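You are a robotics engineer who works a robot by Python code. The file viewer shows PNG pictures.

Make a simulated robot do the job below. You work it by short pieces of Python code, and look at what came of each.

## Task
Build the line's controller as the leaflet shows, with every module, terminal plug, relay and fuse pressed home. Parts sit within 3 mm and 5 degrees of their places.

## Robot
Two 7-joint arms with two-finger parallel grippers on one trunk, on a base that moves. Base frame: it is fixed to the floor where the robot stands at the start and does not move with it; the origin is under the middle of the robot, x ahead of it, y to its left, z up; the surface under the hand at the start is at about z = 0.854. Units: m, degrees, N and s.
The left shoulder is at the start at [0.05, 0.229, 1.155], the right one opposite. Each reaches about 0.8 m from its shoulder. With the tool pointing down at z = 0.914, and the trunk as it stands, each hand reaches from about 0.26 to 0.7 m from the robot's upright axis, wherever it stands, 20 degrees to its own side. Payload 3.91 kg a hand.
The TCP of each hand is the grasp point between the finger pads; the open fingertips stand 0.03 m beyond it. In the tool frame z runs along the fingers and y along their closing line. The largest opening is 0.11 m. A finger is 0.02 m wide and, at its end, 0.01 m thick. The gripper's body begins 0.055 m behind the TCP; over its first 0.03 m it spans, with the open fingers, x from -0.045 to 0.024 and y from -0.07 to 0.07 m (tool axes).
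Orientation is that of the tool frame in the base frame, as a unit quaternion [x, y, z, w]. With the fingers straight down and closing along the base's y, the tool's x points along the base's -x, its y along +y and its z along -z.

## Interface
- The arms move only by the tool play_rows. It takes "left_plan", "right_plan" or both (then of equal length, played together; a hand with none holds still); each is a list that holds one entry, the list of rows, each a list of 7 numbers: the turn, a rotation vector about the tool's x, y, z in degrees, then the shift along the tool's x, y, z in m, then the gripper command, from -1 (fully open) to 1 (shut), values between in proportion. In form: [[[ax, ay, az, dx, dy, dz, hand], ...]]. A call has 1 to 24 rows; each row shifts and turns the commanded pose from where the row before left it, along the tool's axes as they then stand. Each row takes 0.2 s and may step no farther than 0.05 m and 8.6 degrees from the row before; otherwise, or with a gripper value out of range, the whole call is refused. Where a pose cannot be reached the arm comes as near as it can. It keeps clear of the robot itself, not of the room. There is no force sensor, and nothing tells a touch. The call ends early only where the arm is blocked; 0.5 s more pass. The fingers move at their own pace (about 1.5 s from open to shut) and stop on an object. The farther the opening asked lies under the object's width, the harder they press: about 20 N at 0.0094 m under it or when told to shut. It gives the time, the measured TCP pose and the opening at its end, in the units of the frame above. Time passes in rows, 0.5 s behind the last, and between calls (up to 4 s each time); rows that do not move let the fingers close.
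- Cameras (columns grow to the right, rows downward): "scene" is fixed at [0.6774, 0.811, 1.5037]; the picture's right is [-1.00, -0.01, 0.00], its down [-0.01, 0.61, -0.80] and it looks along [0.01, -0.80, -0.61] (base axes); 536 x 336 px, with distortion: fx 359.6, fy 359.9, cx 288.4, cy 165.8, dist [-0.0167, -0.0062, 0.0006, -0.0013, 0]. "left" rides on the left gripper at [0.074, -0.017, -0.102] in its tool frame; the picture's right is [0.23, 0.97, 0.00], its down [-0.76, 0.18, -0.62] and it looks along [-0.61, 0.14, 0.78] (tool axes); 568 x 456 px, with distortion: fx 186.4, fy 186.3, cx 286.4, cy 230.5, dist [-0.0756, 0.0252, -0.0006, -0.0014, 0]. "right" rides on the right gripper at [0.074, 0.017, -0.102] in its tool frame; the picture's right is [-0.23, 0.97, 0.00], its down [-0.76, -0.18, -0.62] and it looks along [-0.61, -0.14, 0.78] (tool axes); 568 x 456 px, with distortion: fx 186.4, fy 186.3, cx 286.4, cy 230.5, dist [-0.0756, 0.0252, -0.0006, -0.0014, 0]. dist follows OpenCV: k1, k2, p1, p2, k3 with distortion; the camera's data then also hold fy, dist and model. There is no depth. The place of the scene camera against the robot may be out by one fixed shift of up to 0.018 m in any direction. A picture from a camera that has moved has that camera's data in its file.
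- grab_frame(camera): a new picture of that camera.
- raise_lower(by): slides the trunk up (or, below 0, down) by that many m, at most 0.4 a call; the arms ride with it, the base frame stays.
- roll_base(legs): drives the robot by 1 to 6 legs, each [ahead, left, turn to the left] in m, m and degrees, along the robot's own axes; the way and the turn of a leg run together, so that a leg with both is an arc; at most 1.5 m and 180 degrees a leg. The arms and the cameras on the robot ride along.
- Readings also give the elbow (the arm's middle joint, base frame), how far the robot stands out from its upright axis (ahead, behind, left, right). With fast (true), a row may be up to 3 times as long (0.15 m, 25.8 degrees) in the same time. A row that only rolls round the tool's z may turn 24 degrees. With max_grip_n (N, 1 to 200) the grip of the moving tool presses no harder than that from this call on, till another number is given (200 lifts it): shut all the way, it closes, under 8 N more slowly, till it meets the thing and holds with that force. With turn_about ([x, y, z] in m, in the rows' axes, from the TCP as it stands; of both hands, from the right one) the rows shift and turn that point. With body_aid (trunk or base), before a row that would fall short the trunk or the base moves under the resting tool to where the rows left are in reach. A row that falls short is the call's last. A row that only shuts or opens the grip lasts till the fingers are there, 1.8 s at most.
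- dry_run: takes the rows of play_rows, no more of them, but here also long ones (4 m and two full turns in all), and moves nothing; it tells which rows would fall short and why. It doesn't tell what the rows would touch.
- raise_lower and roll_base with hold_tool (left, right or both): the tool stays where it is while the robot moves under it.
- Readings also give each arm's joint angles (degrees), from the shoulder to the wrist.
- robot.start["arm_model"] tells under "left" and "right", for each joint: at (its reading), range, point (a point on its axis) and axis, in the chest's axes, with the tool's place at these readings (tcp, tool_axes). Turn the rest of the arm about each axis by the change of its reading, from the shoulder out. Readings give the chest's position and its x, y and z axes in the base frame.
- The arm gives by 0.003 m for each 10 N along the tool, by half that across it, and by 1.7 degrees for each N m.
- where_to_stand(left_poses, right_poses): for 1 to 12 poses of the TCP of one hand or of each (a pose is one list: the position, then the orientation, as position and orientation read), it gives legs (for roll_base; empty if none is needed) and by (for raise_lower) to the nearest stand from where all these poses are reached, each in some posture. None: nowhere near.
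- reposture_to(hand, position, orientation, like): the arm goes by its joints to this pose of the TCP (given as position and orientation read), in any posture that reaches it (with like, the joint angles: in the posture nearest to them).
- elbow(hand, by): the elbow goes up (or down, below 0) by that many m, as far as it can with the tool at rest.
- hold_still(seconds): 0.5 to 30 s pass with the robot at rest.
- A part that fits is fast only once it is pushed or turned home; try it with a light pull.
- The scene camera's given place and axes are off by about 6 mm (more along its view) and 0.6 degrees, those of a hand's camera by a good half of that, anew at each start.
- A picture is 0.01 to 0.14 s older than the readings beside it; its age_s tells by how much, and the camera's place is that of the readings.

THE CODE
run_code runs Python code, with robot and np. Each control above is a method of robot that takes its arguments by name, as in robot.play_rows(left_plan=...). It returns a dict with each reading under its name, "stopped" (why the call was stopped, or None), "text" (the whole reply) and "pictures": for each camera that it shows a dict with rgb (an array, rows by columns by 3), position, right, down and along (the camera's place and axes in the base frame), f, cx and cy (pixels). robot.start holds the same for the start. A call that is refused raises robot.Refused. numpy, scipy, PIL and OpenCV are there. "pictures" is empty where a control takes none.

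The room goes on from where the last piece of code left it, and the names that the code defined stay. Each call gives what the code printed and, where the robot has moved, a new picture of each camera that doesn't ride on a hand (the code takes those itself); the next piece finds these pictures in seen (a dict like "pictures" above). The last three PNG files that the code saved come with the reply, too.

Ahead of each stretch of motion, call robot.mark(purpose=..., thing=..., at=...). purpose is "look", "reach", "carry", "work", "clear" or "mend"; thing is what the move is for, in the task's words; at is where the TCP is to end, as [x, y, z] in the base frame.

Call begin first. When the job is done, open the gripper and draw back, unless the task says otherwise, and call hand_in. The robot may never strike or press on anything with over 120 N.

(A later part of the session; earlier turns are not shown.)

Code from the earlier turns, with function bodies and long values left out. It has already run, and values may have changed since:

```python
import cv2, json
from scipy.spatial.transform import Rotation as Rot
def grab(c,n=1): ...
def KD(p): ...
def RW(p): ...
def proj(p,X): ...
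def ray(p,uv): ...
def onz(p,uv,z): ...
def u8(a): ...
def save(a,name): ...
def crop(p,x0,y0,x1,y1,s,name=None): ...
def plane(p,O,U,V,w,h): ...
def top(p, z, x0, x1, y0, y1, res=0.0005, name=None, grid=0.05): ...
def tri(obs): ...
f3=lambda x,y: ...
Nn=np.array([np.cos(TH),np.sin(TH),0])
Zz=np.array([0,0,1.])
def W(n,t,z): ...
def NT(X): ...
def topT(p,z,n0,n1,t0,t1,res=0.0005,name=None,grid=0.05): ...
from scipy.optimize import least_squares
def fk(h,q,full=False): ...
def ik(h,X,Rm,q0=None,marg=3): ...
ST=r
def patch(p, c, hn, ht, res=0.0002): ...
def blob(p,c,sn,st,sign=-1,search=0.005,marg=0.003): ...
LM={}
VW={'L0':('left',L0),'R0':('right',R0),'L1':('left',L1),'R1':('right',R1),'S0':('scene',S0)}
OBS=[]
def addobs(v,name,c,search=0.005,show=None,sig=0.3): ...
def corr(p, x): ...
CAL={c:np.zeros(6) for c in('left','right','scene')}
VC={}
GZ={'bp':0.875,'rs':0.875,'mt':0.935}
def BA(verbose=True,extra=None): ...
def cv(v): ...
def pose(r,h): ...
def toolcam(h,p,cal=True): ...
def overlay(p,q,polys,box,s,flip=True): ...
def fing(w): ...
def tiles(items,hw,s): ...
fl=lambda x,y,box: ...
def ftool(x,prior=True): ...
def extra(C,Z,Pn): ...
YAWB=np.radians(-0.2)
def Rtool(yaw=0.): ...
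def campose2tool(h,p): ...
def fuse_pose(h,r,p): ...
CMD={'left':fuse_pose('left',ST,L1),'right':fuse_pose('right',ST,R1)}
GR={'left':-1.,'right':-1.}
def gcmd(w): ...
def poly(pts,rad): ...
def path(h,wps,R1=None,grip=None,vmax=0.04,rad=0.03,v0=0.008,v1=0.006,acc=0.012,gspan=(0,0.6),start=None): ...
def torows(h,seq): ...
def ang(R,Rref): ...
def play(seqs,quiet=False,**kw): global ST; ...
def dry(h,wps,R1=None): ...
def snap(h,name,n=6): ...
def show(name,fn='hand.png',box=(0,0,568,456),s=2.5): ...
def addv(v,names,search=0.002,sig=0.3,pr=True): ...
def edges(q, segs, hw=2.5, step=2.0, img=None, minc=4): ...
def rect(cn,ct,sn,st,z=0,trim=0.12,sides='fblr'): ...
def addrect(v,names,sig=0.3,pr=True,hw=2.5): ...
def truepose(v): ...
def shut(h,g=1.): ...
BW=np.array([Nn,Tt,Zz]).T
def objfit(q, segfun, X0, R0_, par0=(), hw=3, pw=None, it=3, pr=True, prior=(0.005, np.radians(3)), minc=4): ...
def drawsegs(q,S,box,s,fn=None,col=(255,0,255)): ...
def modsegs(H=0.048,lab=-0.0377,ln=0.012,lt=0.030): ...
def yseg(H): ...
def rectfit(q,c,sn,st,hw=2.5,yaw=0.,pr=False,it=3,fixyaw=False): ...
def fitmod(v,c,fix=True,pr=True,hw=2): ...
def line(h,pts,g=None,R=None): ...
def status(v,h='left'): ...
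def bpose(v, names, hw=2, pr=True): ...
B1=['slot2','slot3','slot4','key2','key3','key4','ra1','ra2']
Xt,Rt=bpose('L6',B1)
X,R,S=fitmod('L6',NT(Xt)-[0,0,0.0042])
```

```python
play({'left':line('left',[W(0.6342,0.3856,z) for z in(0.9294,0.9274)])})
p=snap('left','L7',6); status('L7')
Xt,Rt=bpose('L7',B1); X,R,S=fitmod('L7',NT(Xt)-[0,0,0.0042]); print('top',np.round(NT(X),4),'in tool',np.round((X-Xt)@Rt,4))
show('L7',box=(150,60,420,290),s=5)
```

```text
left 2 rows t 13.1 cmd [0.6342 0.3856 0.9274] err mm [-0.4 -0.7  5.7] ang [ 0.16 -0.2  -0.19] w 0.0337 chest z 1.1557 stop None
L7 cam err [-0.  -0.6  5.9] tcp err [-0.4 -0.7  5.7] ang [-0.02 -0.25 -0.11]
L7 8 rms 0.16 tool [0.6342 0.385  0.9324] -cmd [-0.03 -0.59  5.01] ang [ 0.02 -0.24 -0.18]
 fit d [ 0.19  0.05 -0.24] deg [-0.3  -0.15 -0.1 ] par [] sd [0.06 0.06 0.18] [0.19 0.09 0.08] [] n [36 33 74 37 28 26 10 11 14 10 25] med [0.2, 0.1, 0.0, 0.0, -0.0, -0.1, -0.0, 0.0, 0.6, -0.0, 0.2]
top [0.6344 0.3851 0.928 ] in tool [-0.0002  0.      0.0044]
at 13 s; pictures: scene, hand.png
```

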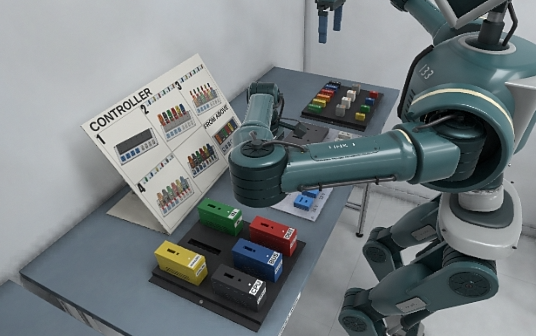

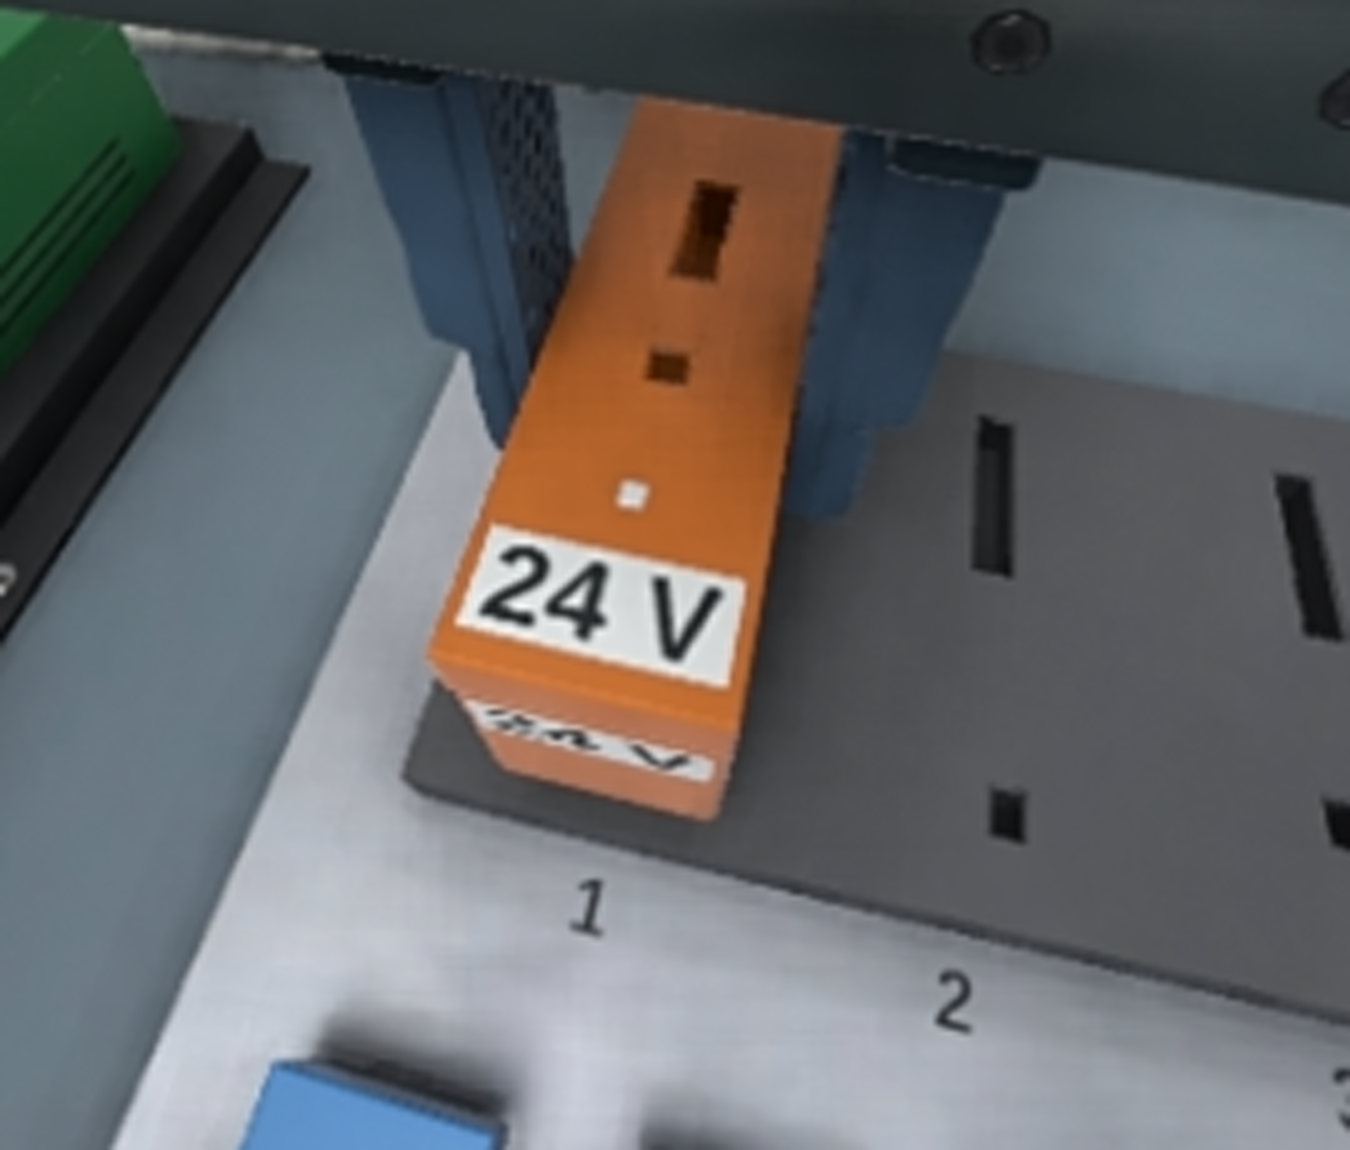

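```python
play({'left':line('left',[W(0.6342,0.3856,z) for z in(0.9254,0.9234)])})
p=snap('left','L8',6); status('L8')
Xt,Rt=bpose('L8',B1); X,R,S=fitmod('L8',NT(Xt)-[0,0,0.0042]); print('top',np.round(NT(X),4),'in tool',np.round((X-Xt)@Rt,4))
show('L8',box=(150,60,420,290),s=5)
```

```text
left 2 rows t 13.8 cmd [0.6342 0.3856 0.9234] err mm [0.  0.2 5.9] ang [ 0.16 -0.2  -0.19] w 0.0337 chest z 1.1556 stop None
L8 cam err [1.1 0.2 5.8] tcp err [0.  0.2 5.9] ang [ 0.05 -0.2  -0.05]
L8 8 rms 0.12 tool [0.6343 0.385  0.9285] -cmd [ 0.13 -0.59  5.14] ang [ 0.01 -0.18 -0.13]
 fit d [ 0.19  0.05 -0.18] deg [-0.33 -0.08 -0.07] par [] sd [0.06 0.06 0.18] [0.18 0.09 0.08] [] n [36 33 74 37 28 26 10 11 15 10 25] med [0.2, 0.0, 0.0, -0.0, -0.0, -0.1, 0.0, 0.0, 0.5, -0.1, 0.2]
top [0.6345 0.3851 0.9242] in tool [-0.0002  0.      0.0044]
at 14 s; pictures: scene, hand.png
```

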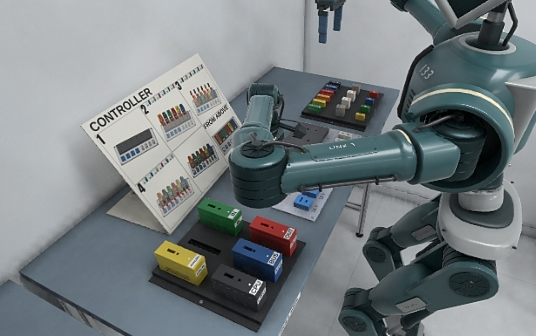

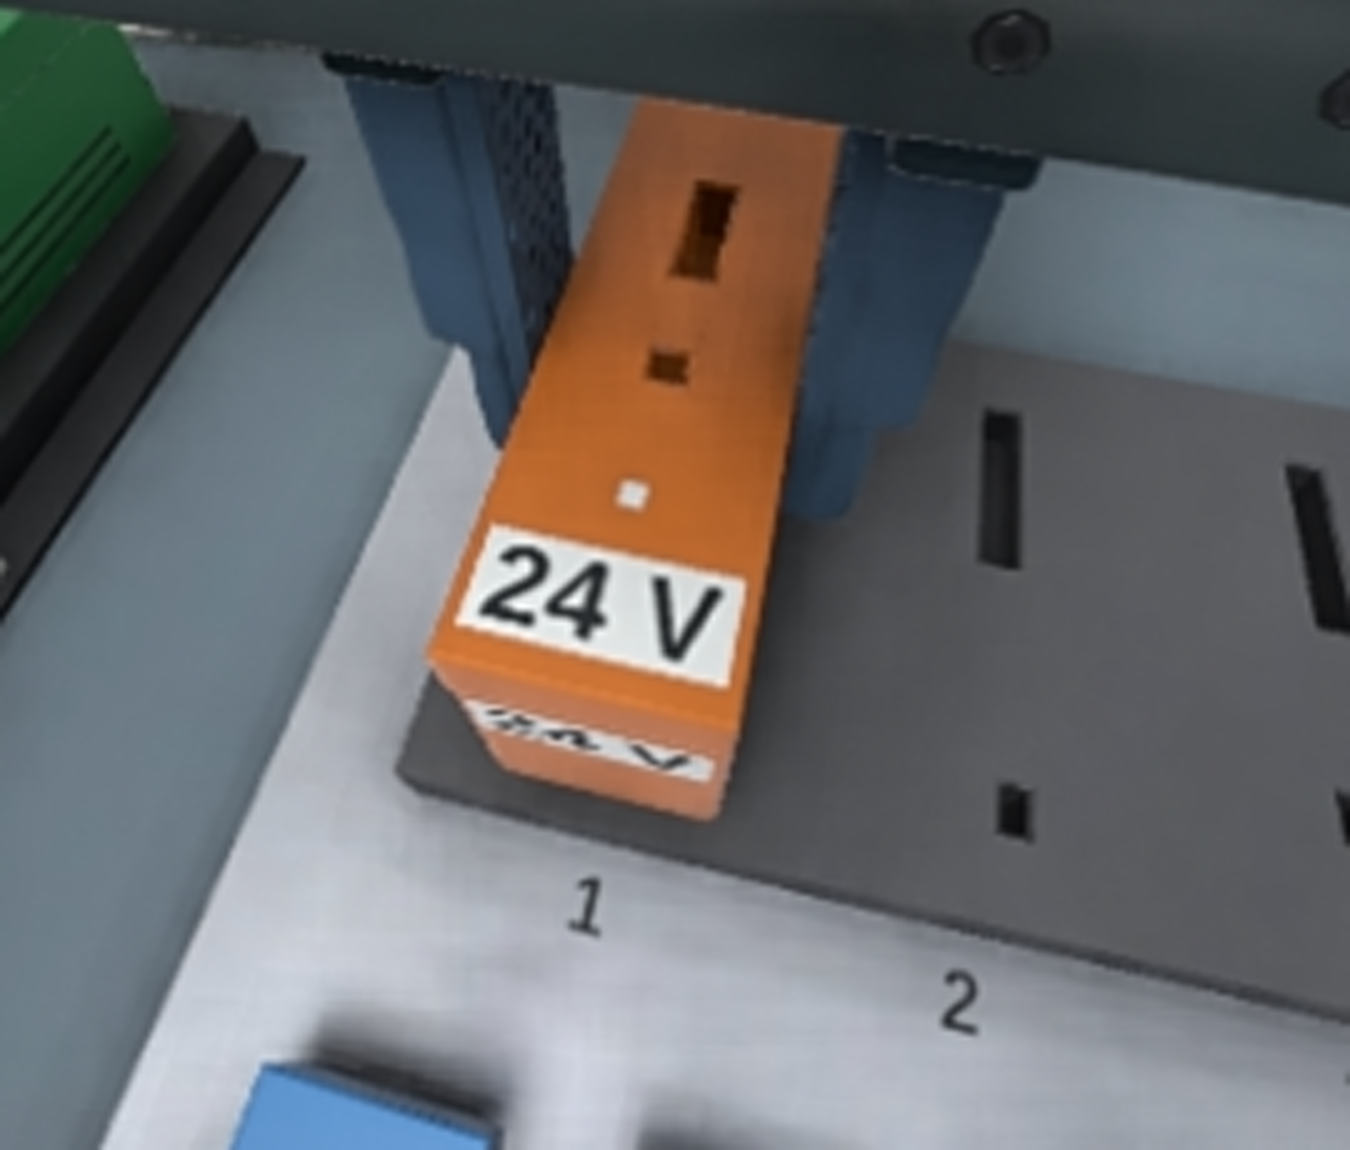

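```python
play({'left':line('left',[W(0.6342,0.3856,z) for z in(0.9209,0.9184)])})
p=snap('left','L9',6); status('L9')
Xt,Rt=bpose('L9',B1); X,R,S=fitmod('L9',NT(Xt)-[0,0,0.0042]); print('top',np.round(NT(X),4),'in tool',np.round((X-Xt)@Rt,4))
show('L9',box=(150,60,420,290),s=5)
```

```text
left 2 rows t 14.5 cmd [0.6342 0.3856 0.9184] err mm [ 0.5 -1.8 11. ] ang [ 0.01 -0.58 -0.3 ] w 0.0337 chest z 1.1557 stop None
L9 cam err [-0.2 -1.3 10.2] tcp err [ 0.5 -1.8 11. ] ang [ 0.09 -0.35 -0.05]
L9 8 rms 0.14 tool [0.6342 0.3849 0.9277] -cmd [ 0.04 -0.66  9.34] ang [ 0.05 -0.4  -0.12]
 fit d [ 0.22  0.05 -0.16] deg [-0.19 -0.15 -0.08] par [] sd [0.06 0.06 0.18] [0.18 0.09 0.08] [] n [36 32 74 37 28 26 10 11 15 11 25] med [0.3, 0.0, 0.0, -0.0, -0.1, -0.1, 0.0, 0.0, 0.5, -0.2, 0.1]
top [0.6345 0.385  0.9234] in tool [-0.0002  0.      0.0044]
at 15 s; pictures: scene, hand.png
```

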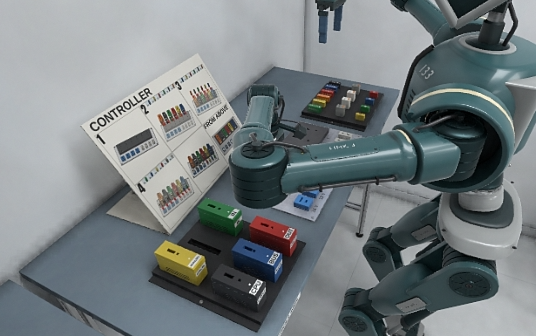

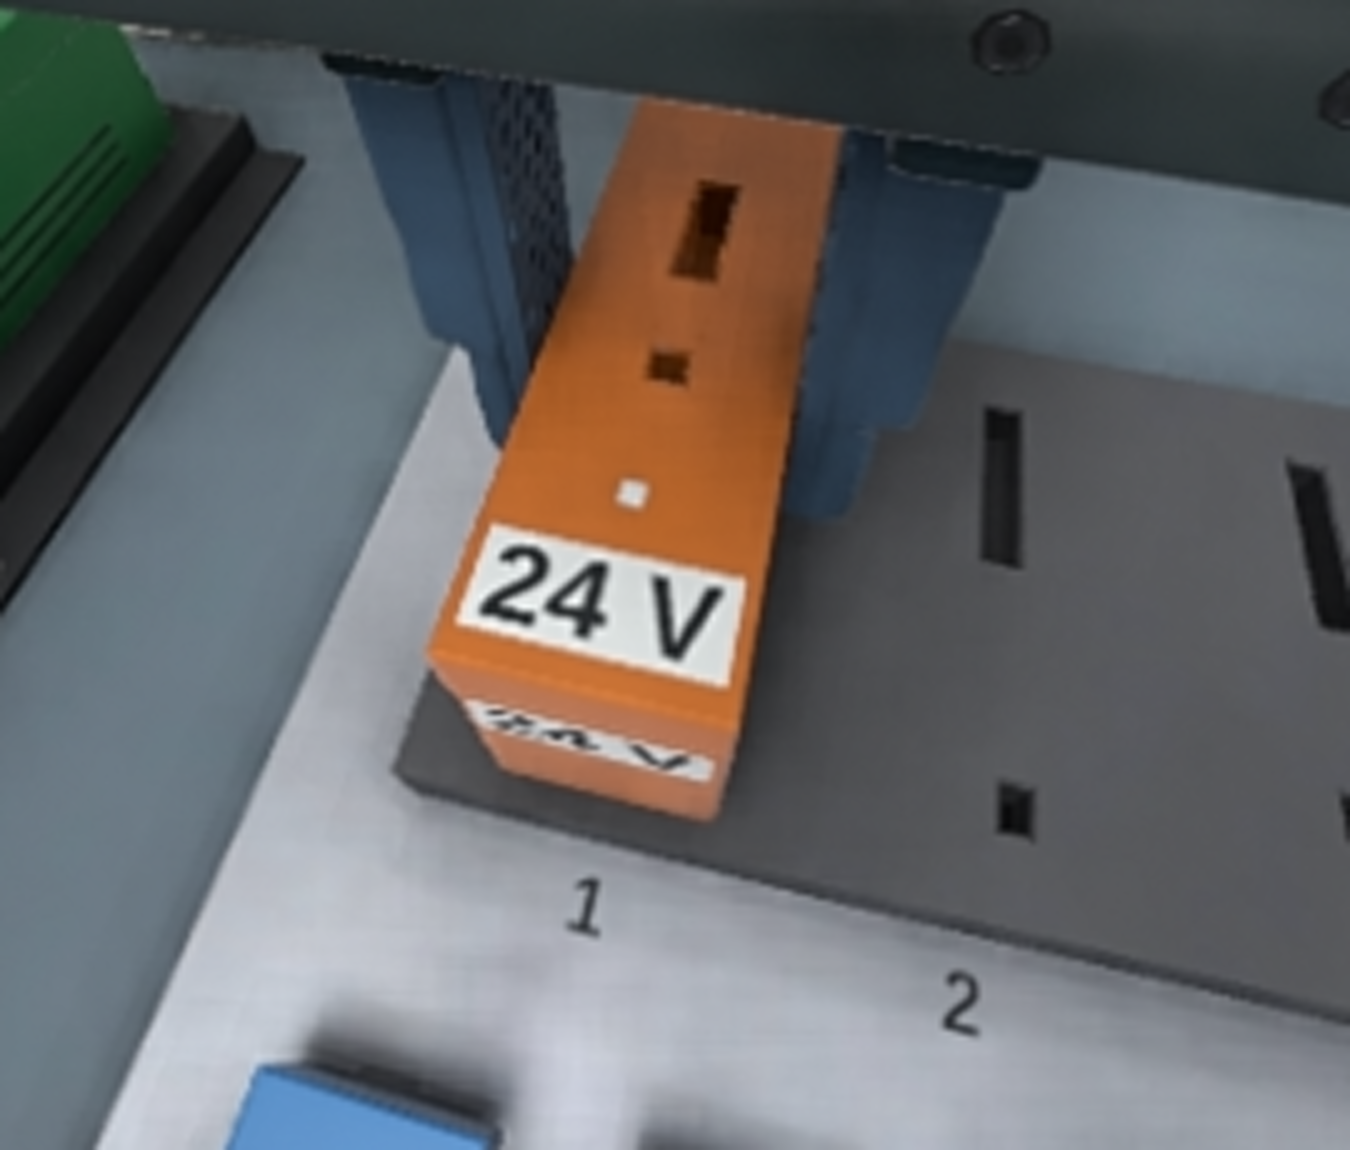

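```python
play({'left':line('left',[W(0.6342,0.3856,z) for z in(0.9264,0.9304)])})
p=snap('left','L10',6); status('L10')
Xt,Rt=bpose('L10',B1); X,R,S=fitmod('L10',NT(Xt)-[0,0,0.0042]); print('top',np.round(NT(X),4),'in tool',np.round((X-Xt)@Rt,4))
```

```text
left 2 rows t 15.1 cmd [0.6342 0.3856 0.9304] err mm [ 0.5 -1.7 -1. ] ang [-0.02 -0.47 -0.3 ] w 0.0337 chest z 1.1551 stop None
L10 cam err [-0.2 -1.2 -1.8] tcp err [ 0.5 -1.7 -1. ] ang [-0.02 -0.3  -0.07]
L10 8 rms 0.16 tool [0.6343 0.3851 0.9277] -cmd [ 0.08 -0.53 -2.73] ang [-0.08 -0.36 -0.13]
 fit d [ 0.22  0.03 -0.16] deg [-0.31 -0.16 -0.1 ] par [] sd [0.06 0.06 0.18] [0.17 0.09 0.08] [] n [36 32 74 37 28 26 10 11 15 10 25] med [0.3, 0.0, 0.0, -0.0, -0.1, -0.1, 0.0, 0.0, 0.4, -0.1, 0.1]
top [0.6345 0.3851 0.9233] in tool [-0.0002  0.      0.0044]
at 15 s; pictures: scene
```

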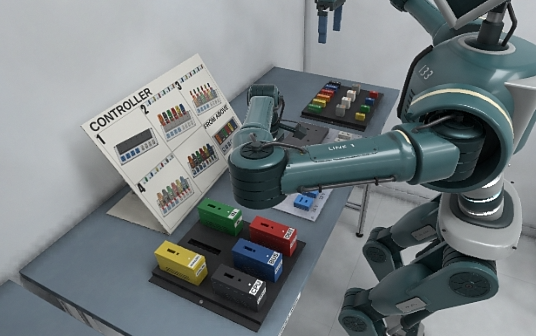

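```python
SEAT={'orange':NT(X)}
def release(h,w,thing):
    robot.mark(purpose='clear',thing=thing,at=list(CMD[h][0]))
    return [(CMD[h][0],CMD[h][1],gcmd(w))]
def leave_and_reach(h,w_rel,old,new,target,zup,w_open,R1=None,at=None,rad=0.03,other=None):
    # open in place, then one flowing path: up, across, to the hover pose
    X0=CMD[h][0]; robot.mark(purpose='clear',thing=old,at=list(X0))
    play({h:[(X0,CMD[h][1],gcmd(w_rel))]},quiet=True)
    robot.mark(purpose='reach',thing=new,at=list(W(*(target if at is None else at))))
    n0,t0,_=NT(X0); wps=[W(n0,t0,zup)]+([W(target[0],target[1],zup)] if zup-target[2]>0.012 else [])+[W(*target)]
    seqs={h:path(h,wps,R1,gcmd(w_open),rad=rad,gspan=(0.3,0.8),v0=0.01)}
    if other: seqs.update(other)
    return play(seqs)
c=LM['mo_black']['c']; print(c)
leave_and_reach('left',0.046,'orange 24 V module','black CPU module',[c[0],c[1],0.972],0.982,0.056,at=[c[0],c[1],0.921])
p=snap('left','L11'); show('L11'); print(ST['left_joint angles'])
Sx=grab('scene',10); VW['S11']=('scene',Sx); crop(Sx,220,110,380,230,8,'t1.png')
```

```text
[0.53197461 0.69525636 0.91676393]
left 13 rows t 18.8 cmd [0.532  0.6953 0.972 ] err mm [-0.8 -0.4 -0.7] ang [ 0.11  0.02 -0.19] w 0.0561 chest z 1.1548 stop None
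[90.6, 94.4, -89.3, 114.1, -89.6, 91.2, -160.4]
at 19 s; pictures: scene, hand.png, t1.png
```

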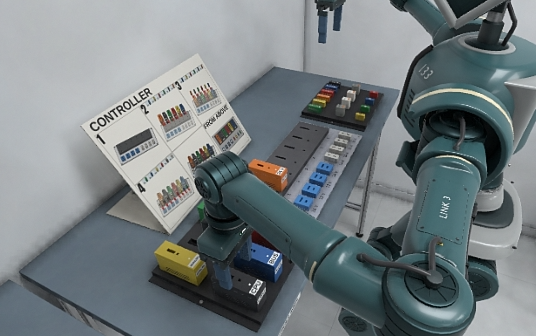

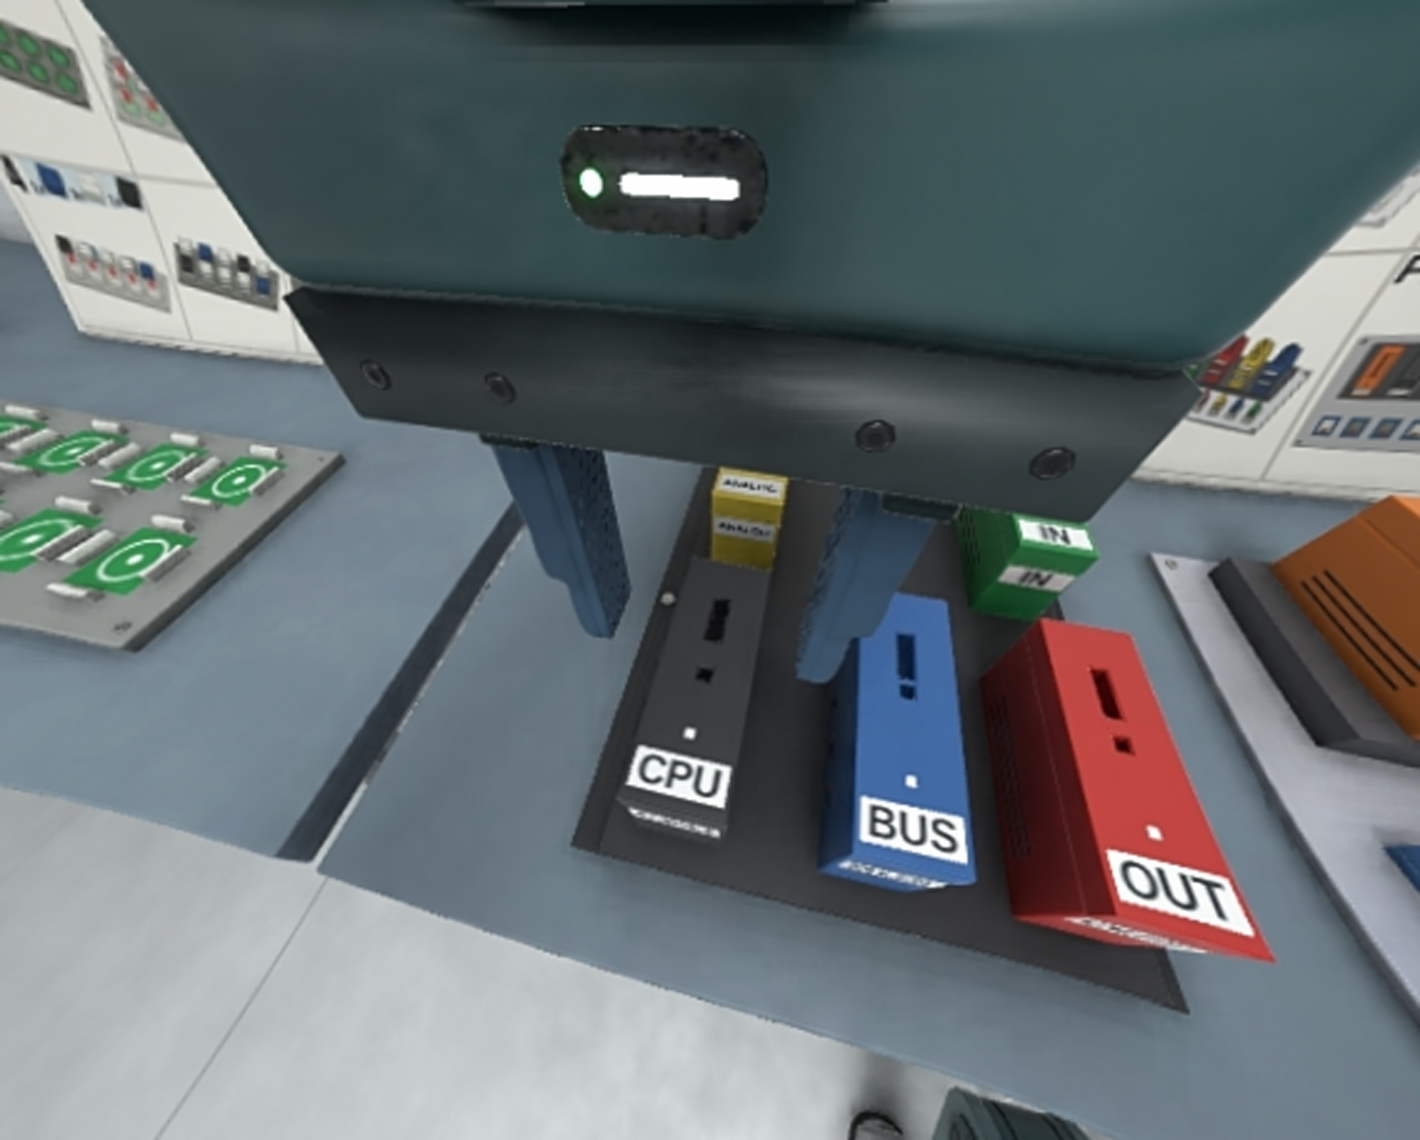

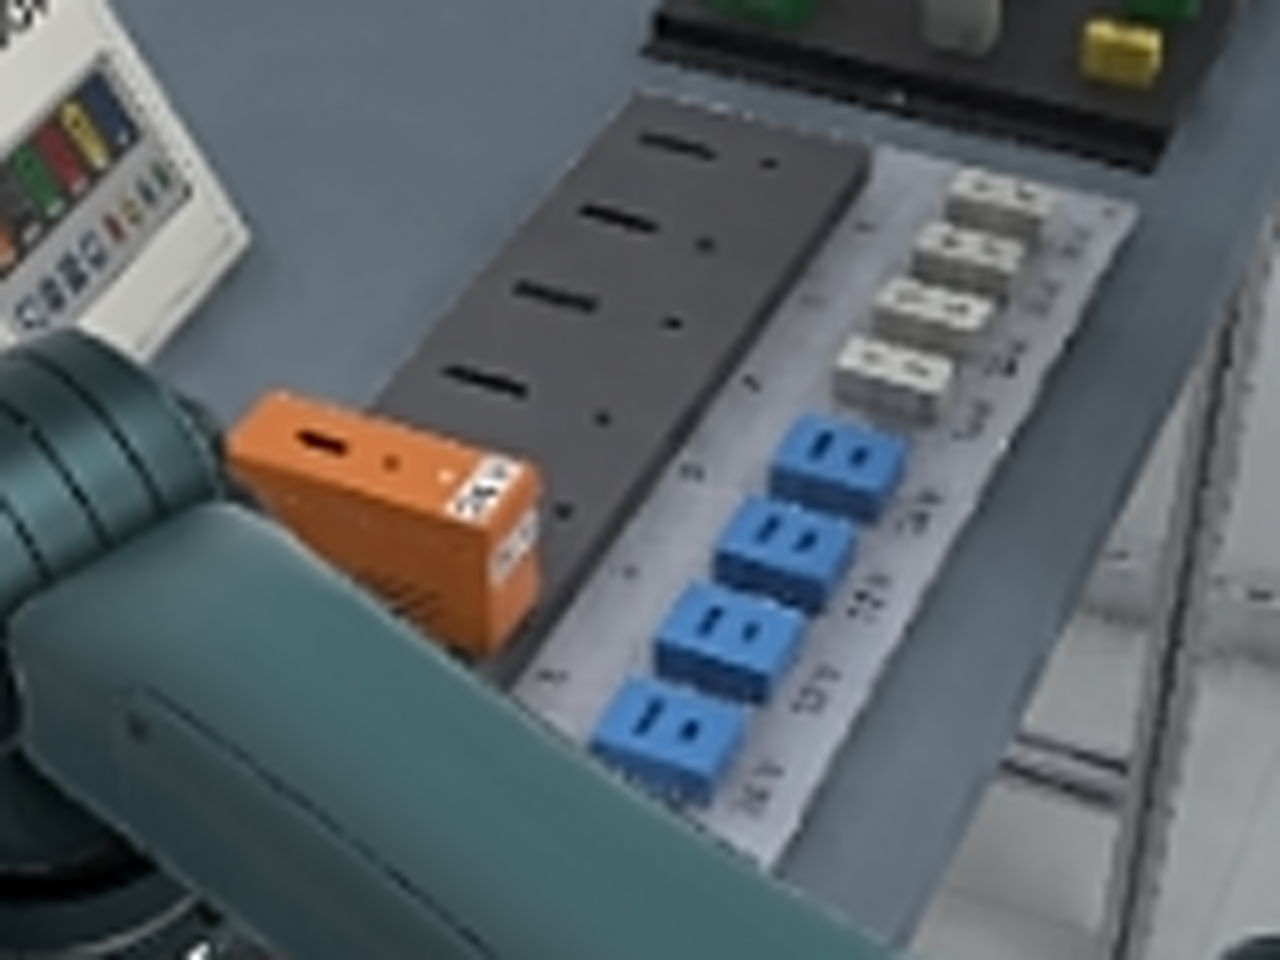

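```python
for m in('black','blue','red'): LM['mb_'+m]['c']=LM['ml_'+m]['c']+[-0.0135,0,0]
Xt,Rt=bpose('L11',['ms_black','ms_blue','ms_red','ml_black','ml_blue','ml_red'])
addrect('L11',['mb_black','mb_blue','mb_red','mo_blue','mo_red'],hw=1.5)
BA(False,extra=extra)
Xt,Rt=truepose('L11'); print(np.round(NT(Xt-CMD['left'][0])*1e3,2))
for k in('black','blue','red','green','yellow'): print(k,np.round(LM['ml_'+k]['c']+[0.0243,0,0],4),np.round(LM['mo_'+k]['c'],4),np.round(LM['mb_'+k]['c']+[0.0379,0,0],4))
q=cv('L11')
# side face of the orange module, rectified
a=plane(q,W(0.70,0.3851+0.017,0.93),-0.00012*Nn,-0.00012*Zz,1100,650); a=u8(a*1.5).copy()
r_=int((0.93-GZ['bp'])/0.00012); cv2.line(a,(0,r_),(100,r_),(255,0,255),1); cv2.line(a,(1000,r_),(1100,r_),(255,0,255),1); save(a,'t1.png')
```

```text
L11 6 rms 0.56 tool [0.5321 0.6952 0.9707] -cmd [ 0.12 -0.1  -1.33] ang [ 0.12  0.01 -0.25]
mb_black [ 0.2 -0.2] [12.2 30.3]; mb_blue [ 0.2 -0.1] [12.2 30.2]; mb_red [-0.2  0.2] [12.2 30.1]; fail mo_blue
mo_red [-0.4  0.5] [95.6 33.5]; 
[ 0.65 -0.3  -1.19]
black [0.5323 0.6954 0.917 ] [0.5325 0.6948 0.917 ] [0.5325 0.6954 0.917 ]
blue [0.5319 0.6257 0.917 ] [0.5321 0.6255 0.917 ] [0.5322 0.6257 0.917 ]
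red [0.5318 0.5556 0.917 ] [0.5318 0.5559 0.917 ] [0.532  0.5558 0.917 ]
green [0.6666 0.555  0.917 ] [0.6666 0.5549 0.917 ] [0.6666 0.5572 0.9168]
yellow [0.6671 0.695  0.917 ] [0.6657 0.695  0.9168] [0.6673 0.6949 0.917 ]
at 19 s; pictures: t1.png
```

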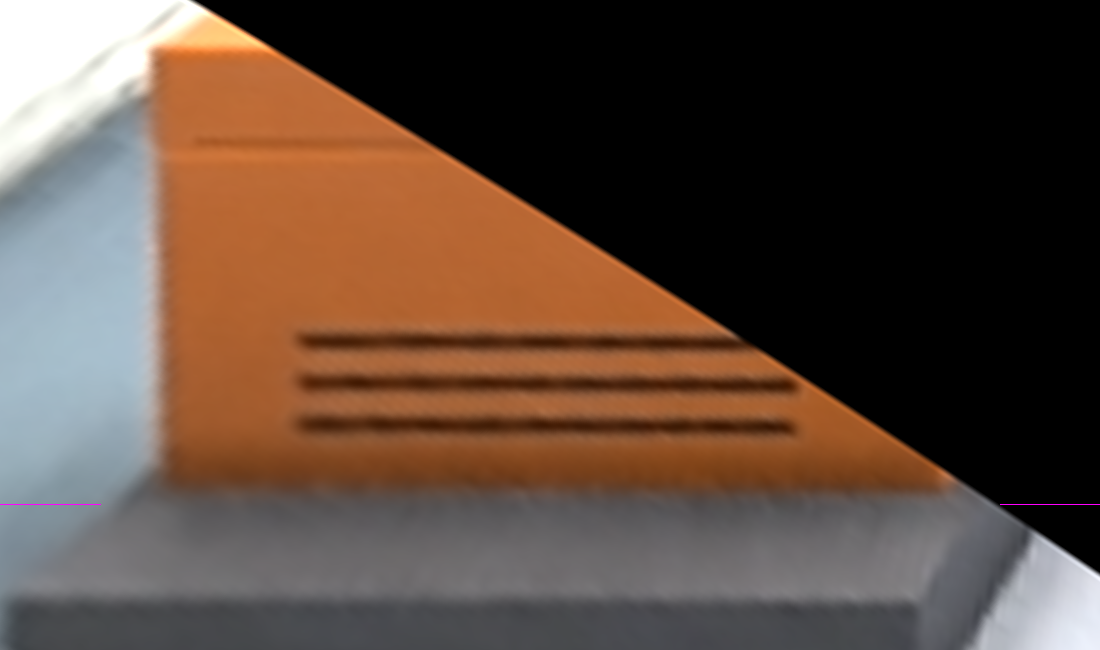

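```python
MN={'orange':'orange 24 V module','black':'black CPU module','green':'green IN module','red':'red OUT module','yellow':'yellow ANALOG module','blue':'blue BUS module'}
ORDER=['orange','black','green','red','yellow','blue']
def slotc(i): return LM[f'slot{i}']['c']+[-0.020,0,0]
def pick_mod(m,c,off):
    seq=path('left',[W(c[0]-off[0],c[1]-off[1],0.9215)],grip=gcmd(0.046),vmax=0.02,gspan=(0,1)); seq.append((seq[-1][0],seq[-1][1],1.))
    r=play({'left':seq}); assert 0.031<r['left_grip_width']<0.036
def carry_mod(m,other=None,zc=1.014):
    i=ORDER.index(m)+1; c=slotc(i); n0,t0,_=NT(CMD['left'][0])
    robot.mark(purpose='carry',thing=MN[m],at=list(W(c[0],c[1],0.928)))
    seqs={'left':path('left',[W(n0,t0,zc+0.004),W(c[0]+0.0002,c[1]+0.0004,zc+0.004),W(c[0]+0.0002,c[1]+0.0004,0.944)],rad=0.028,v0=0.006)}
    if other: seqs.update(other)
    play(seqs)
def check_mod(v,m,names):
    i=ORDER.index(m)+1; c=slotc(i)
    Xt,Rt=bpose(v,names); X,R,S=fitmod(v,NT(Xt)-[0,0,0.0044],pr=False)
    # the pins hang along the tool's axis, which the fingers hold far better than the picture measures it
    d=c-NT(X); print(m,'top',np.round(NT(X),4),'in tool',np.round((X-Xt)@Rt,4),'ang',np.round(NT(ang(R,BW)),2),'to go',np.round(d[:2]*1e3,2),'over seat',round((X[2]-c[2]-0.0545)*1e3,2))
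    return d,NT(X),NT(ang(R,BW))
pick_mod('black',[0.5324,0.6954],[0.0004,-0.0003]); carry_mod('black')
snap('left','L12'); show('L12')
```

```text
left 5 rows t 20.7 cmd [0.532  0.6957 0.9215] err mm [-1.2 -1.2  1. ] ang [ 0.22  0.05 -0.07] w 0.034 chest z 1.1548 stop None
left 17 rows t 24.4 cmd [0.6341 0.3273 0.944 ] err mm [ 0.8 -0.3 -0.6] ang [ 0.11  0.02 -0.07] w 0.034 chest z 1.1525 stop None
at 24 s; pictures: scene, hand.png
```

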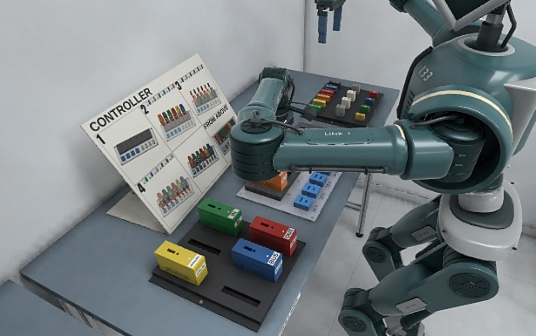

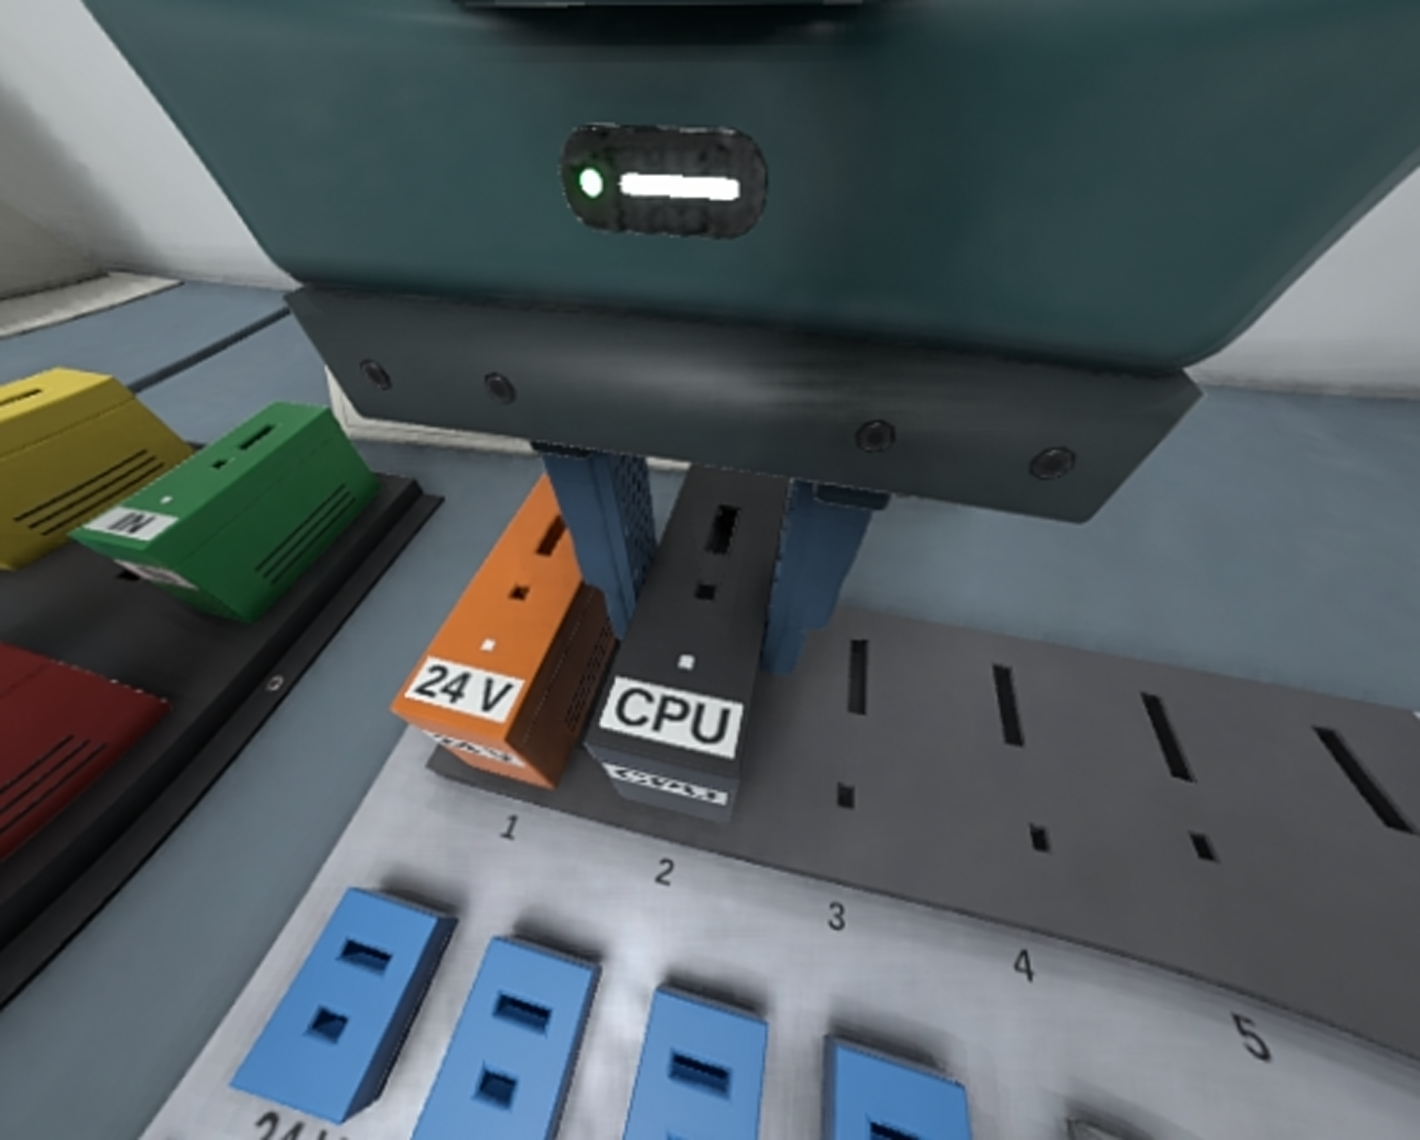

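```python
def placed(m,X):
    # landmarks on a seated module
    LM['pl_'+m]=dict(c=np.array(X)+[-0.0243,0,0],s=(0.0036,0.0036),sg=1,g='pt'); LM['pb_'+m]=dict(c=np.array(X)+[-0.0379,0,0],s=(0.0121,0.0303),sg=1,g='pt')
    GZ.setdefault('pt',X[2])
placed('orange',SEAT['orange'])
B2=['slot3','slot4','slot5','key3','key4','key5','ra1','rb1','ra2','rb2','ra3','pl_orange']
d,X,A=check_mod('L12','black',B2)
print(np.round(slotc(1),4),np.round(slotc(2),4),GZ)
fitmod('L12',SEAT['orange'])[0]@BW
```

```text
L12 12 rms 0.36 tool [0.6344 0.3266 0.944 ] -cmd [ 0.28 -0.72 -0.05] ang [-0.   -0.08 -0.01]
black top [0.6348 0.3267 0.9395] in tool [-0.0004  0.      0.0045] ang [-0.64 -0.42 -0.36] to go [-0.91  0.29] over seat 15.49
[0.6343 0.385  0.8695] [0.6339 0.3269 0.8695] {'bp': np.float64(0.8694961151211634), 'rs': np.float64(0.8696059326971312), 'mt': np.float64(0.917043018042082), 'pt': np.float64(0.9233115191803435)}
 fit d [-0.29 -0.38  1.58] deg [-0.53 -0.5  -0.35] par [] sd [0.12 0.28 0.42] [0.29 0.09 0.11] [] n [21 20 49 37 21 20  9  9 19 17 20] med [0.1, 0.0, -0.1, 0.1, -0.2, 0.0, -0.1, 0.1, 0.1, 0.1, 0.1]
at 24 s; pictures: none, as the robot has not moved
```

```python
q=cv('L12')
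for o in OBS:
    if o[0]=='L12': print(o[1],np.round(proj(q,W(*LM[o[1]]['c']))-o[2],2),end='; ')
print()
OBS[:]=[o for o in OBS if o[0] not in('L6','L7','L9','L10') and not(o[0]=='L12' and o[1]=='pl_orange')]
BA(extra=extra)
Xt,Rt=truepose('L12'); print(np.round(NT(Xt),4),np.round(NT(ang(Rt,Rtool())),2)); print(np.round(fitmod('L12',NT(Xt)-[0,0,0.0044])[0]@BW,4),np.round(slotc(2),4))
X,R,S=fitmod('L12',SEAT['orange']); print(np.round(NT(X),4))
drawsegs(cv('L12'),list(S),(280,110,430,270),8,'t1.png');
```

```text
slot3 [0.03 0.04]; slot4 [0.21 0.09]; slot5 [-0.47 -0.23]; key3 [0.51 0.1 ]; key4 [0.31 0.27]; key5 [-0.34 -0.23]; ra1 [ 0.28 -0.15]; rb1 [ 0.47 -0.08]; ra2 [-0.06 -0.08]; rb2 [-0.04  0.44]; ra3 [-0.32  0.62]; pl_orange [-1.   -0.42]; 
L0 15 rms 0.15 bad [] dpose [-0.1   0.04  0.03] [ 0.19  0.26 -0.08]
L1 35 rms 0.11 bad [] dpose [ 0.03 -0.02 -0.06] [-0.47 -0.34 -0.02]
L11 10 rms 0.35 bad [('ms_blue', [-0.2, -1.0]), ('ms_red', [-1.0, -0.3])] dpose [ 0.07 -0.06  0.07] [ 0.11 -0.59 -0.53]
L12 11 rms 0.16 bad [] dpose [-0.01 -0.02  0.02] [ 0.06  0.26 -0.17]
L2 10 rms 0.07 bad [] dpose [-0.01 -0.04 -0.04] [-0.62  0.22 -0.06]
L3 5 rms 0.05 bad [] dpose [-0.03 -0.01 -0.01] [-0.05  0.29  0.26]
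L4 11 rms 0.13 bad [] dpose [0.01 0.1  0.02] [ 1.14 -0.38  0.42]
L5 11 rms 0.14 bad [] dpose [-0.08 -0.03  0.02] [-0.07  0.74  0.28]
L8 8 rms 0.08 bad [] dpose [ 0.07 -0.05  0.03] [-0.37 -0.68 -0.06]
R0 13 rms 0.12 bad [] dpose [-0.03 -0.08 -0.03] [-0.18  0.04  0.16]
R1 16 rms 0.11 bad [] dpose [0.01 0.07 0.01] [ 0.26  0.21 -0.25]
S0 32 rms 0.11 bad [] dpose [-0.02 -0.01  0.01] [0.01 0.02 0.03]
left [-0.36 -0.22  0.2 ] [ 2.1 -2.4  5. ] sd [0.09 0.06 0.06] [0.2 0.5 0.9]
right [-0.2   0.02 -0.15] [-1.6 -1.3 -3.5] sd [0.1  0.09 0.07] [0.3 0.5 0.9]
scene [-0.72 -0.28  0.22] [ 7.1 11.1 17. ] sd [0.15 0.15 0.16] [2.  2.  1.7]
{'bp': np.float64(0.869), 'mt': np.float64(0.9169), 'rs': np.float64(0.8692)} [0.001 0.001 0.001]
[0.6347 0.3268 0.9436] [ 0.01 -0.11 -0.  ]
 fit d [ 0.43  0.01 -0.05] deg [-0.61 -0.45 -0.13] par [] sd [0.06 0.06 0.2 ] [0.18 0.09 0.08] [] n [36 32 68 30 28 26 10 11 11 10 25] med [0.3, -0.0, 0.2, -0.0, -0.1, -0.2, -0.0, -0.1, 0.2, -0.1, 0.0]
[0.6351 0.3269 0.9392] [0.6342 0.3271 0.869 ]
 fit d [-0.09 -0.2   1.32] deg [-0.51 -0.53 -0.32] par [] sd [0.12 0.28 0.42] [0.29 0.09 0.11] [] n [21 20 49 37 21 20  9  9 19 17 20] med [0.1, 0.0, -0.1, 0.1, -0.2, 0.0, -0.1, 0.1, 0.1, 0.1, 0.1]
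[0.6344 0.3849 0.9246]
at 24 s; pictures: t1.png
```

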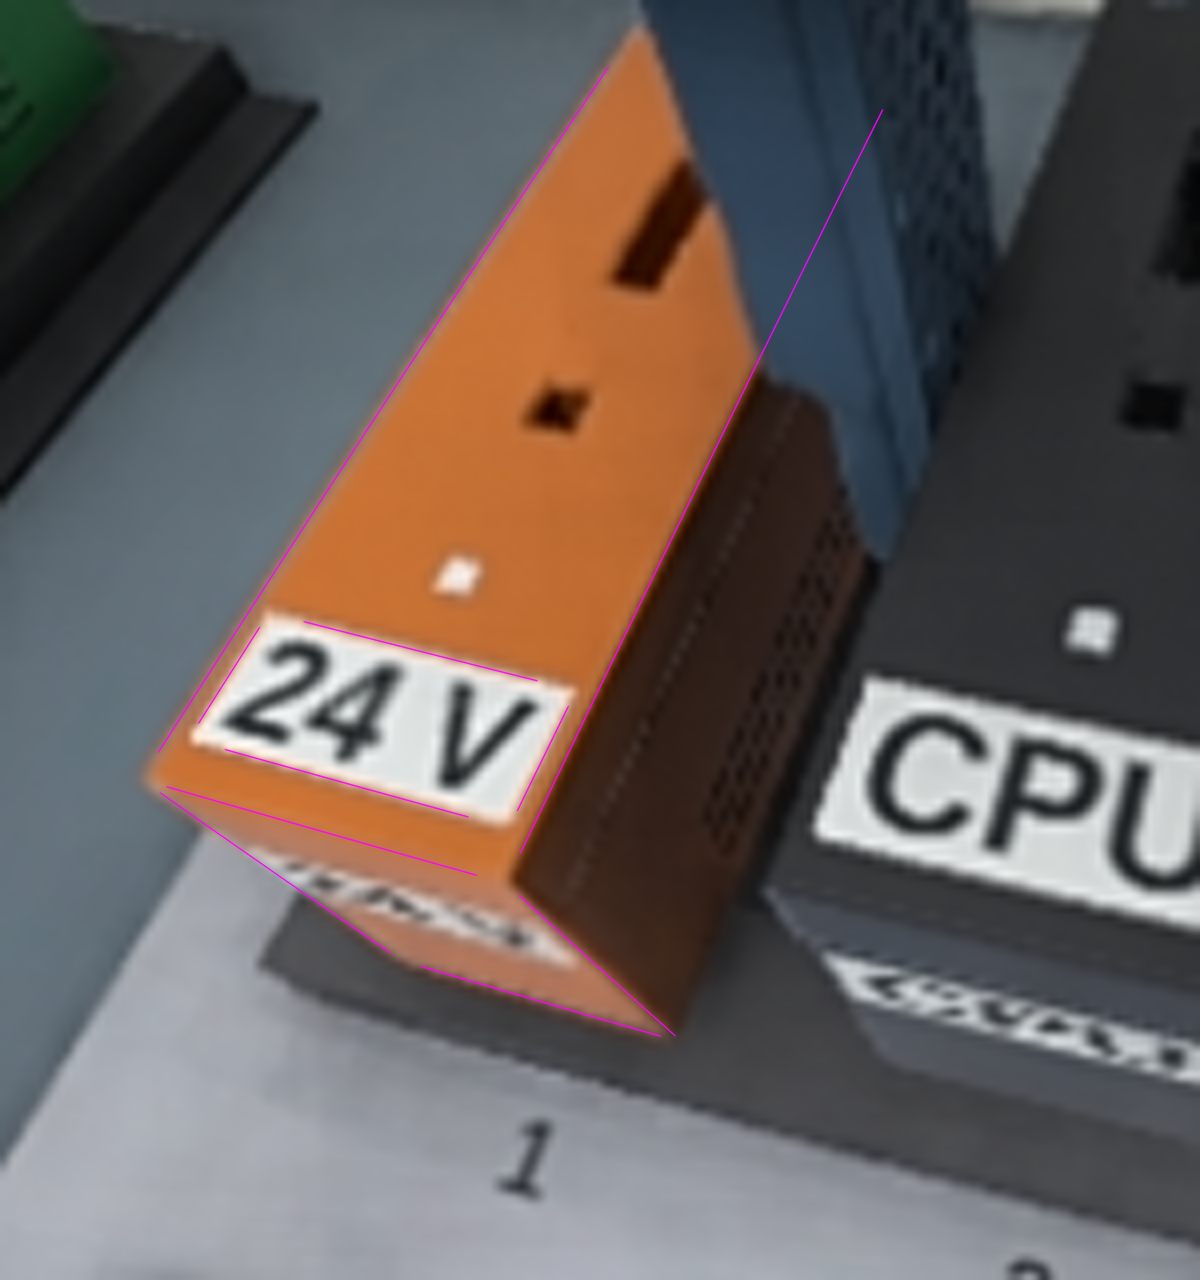

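```python
def press(h,dnt,travel,thing,push=0.0105,pull=0.002,R=None,slow=0.003,free=0.010):
    n0,t0,z0=NT(CMD[h][0]); n1,t1=n0+dnt[0],t0+dnt[1]; zs=z0-travel
    robot.mark(purpose='work',thing=thing,at=list(W(n1,t1,zs)))
    zz=[max(zs+free+0.002,z0-0.004) if z0>zs+free+0.003 else z0-0.001]
    k=int(np.ceil((zz[0]-(zs-push))/slow)); zz+=list(np.linspace(zz[0],zs-push,k+1)[1:])+[zs-push]
    if pull is not None: zz+=[zs-0.003,zs+pull]
    return play({h:line(h,[W(n1,t1,z) for z in zz],R=R)})
press('left',[-0.0009,0.0002],0.0158,MN['black'])
snap('left','L13'); status('L13'); B2=B2[:-1]; d,X,A=check_mod('L13','black',B2); show('L13',box=(150,60,450,290),s=4.5)
```

```text
left 12 rows t 27.0 cmd [0.6332 0.3275 0.9302] err mm [-0.9 -0.7 -1. ] ang [ 0.07 -0.34 -0.07] w 0.034 chest z 1.152 stop None
L13 cam err [ 1.   0.8 -2.7] tcp err [-0.9 -0.7 -1. ] ang [ 0.13 -0.39 -0.08]
L13 11 rms 0.19 tool [0.6337 0.3272 0.9283] -cmd [ 0.5  -0.34 -1.89] ang [ 0.07 -0.37 -0.07]
black top [0.6343 0.3271 0.9244] in tool [-0.0005 -0.0001  0.0039] ang [-0.39 -1.01 -0.55] to go [-0.06  0.03] over seat 0.83
at 27 s; pictures: scene, hand.png
```

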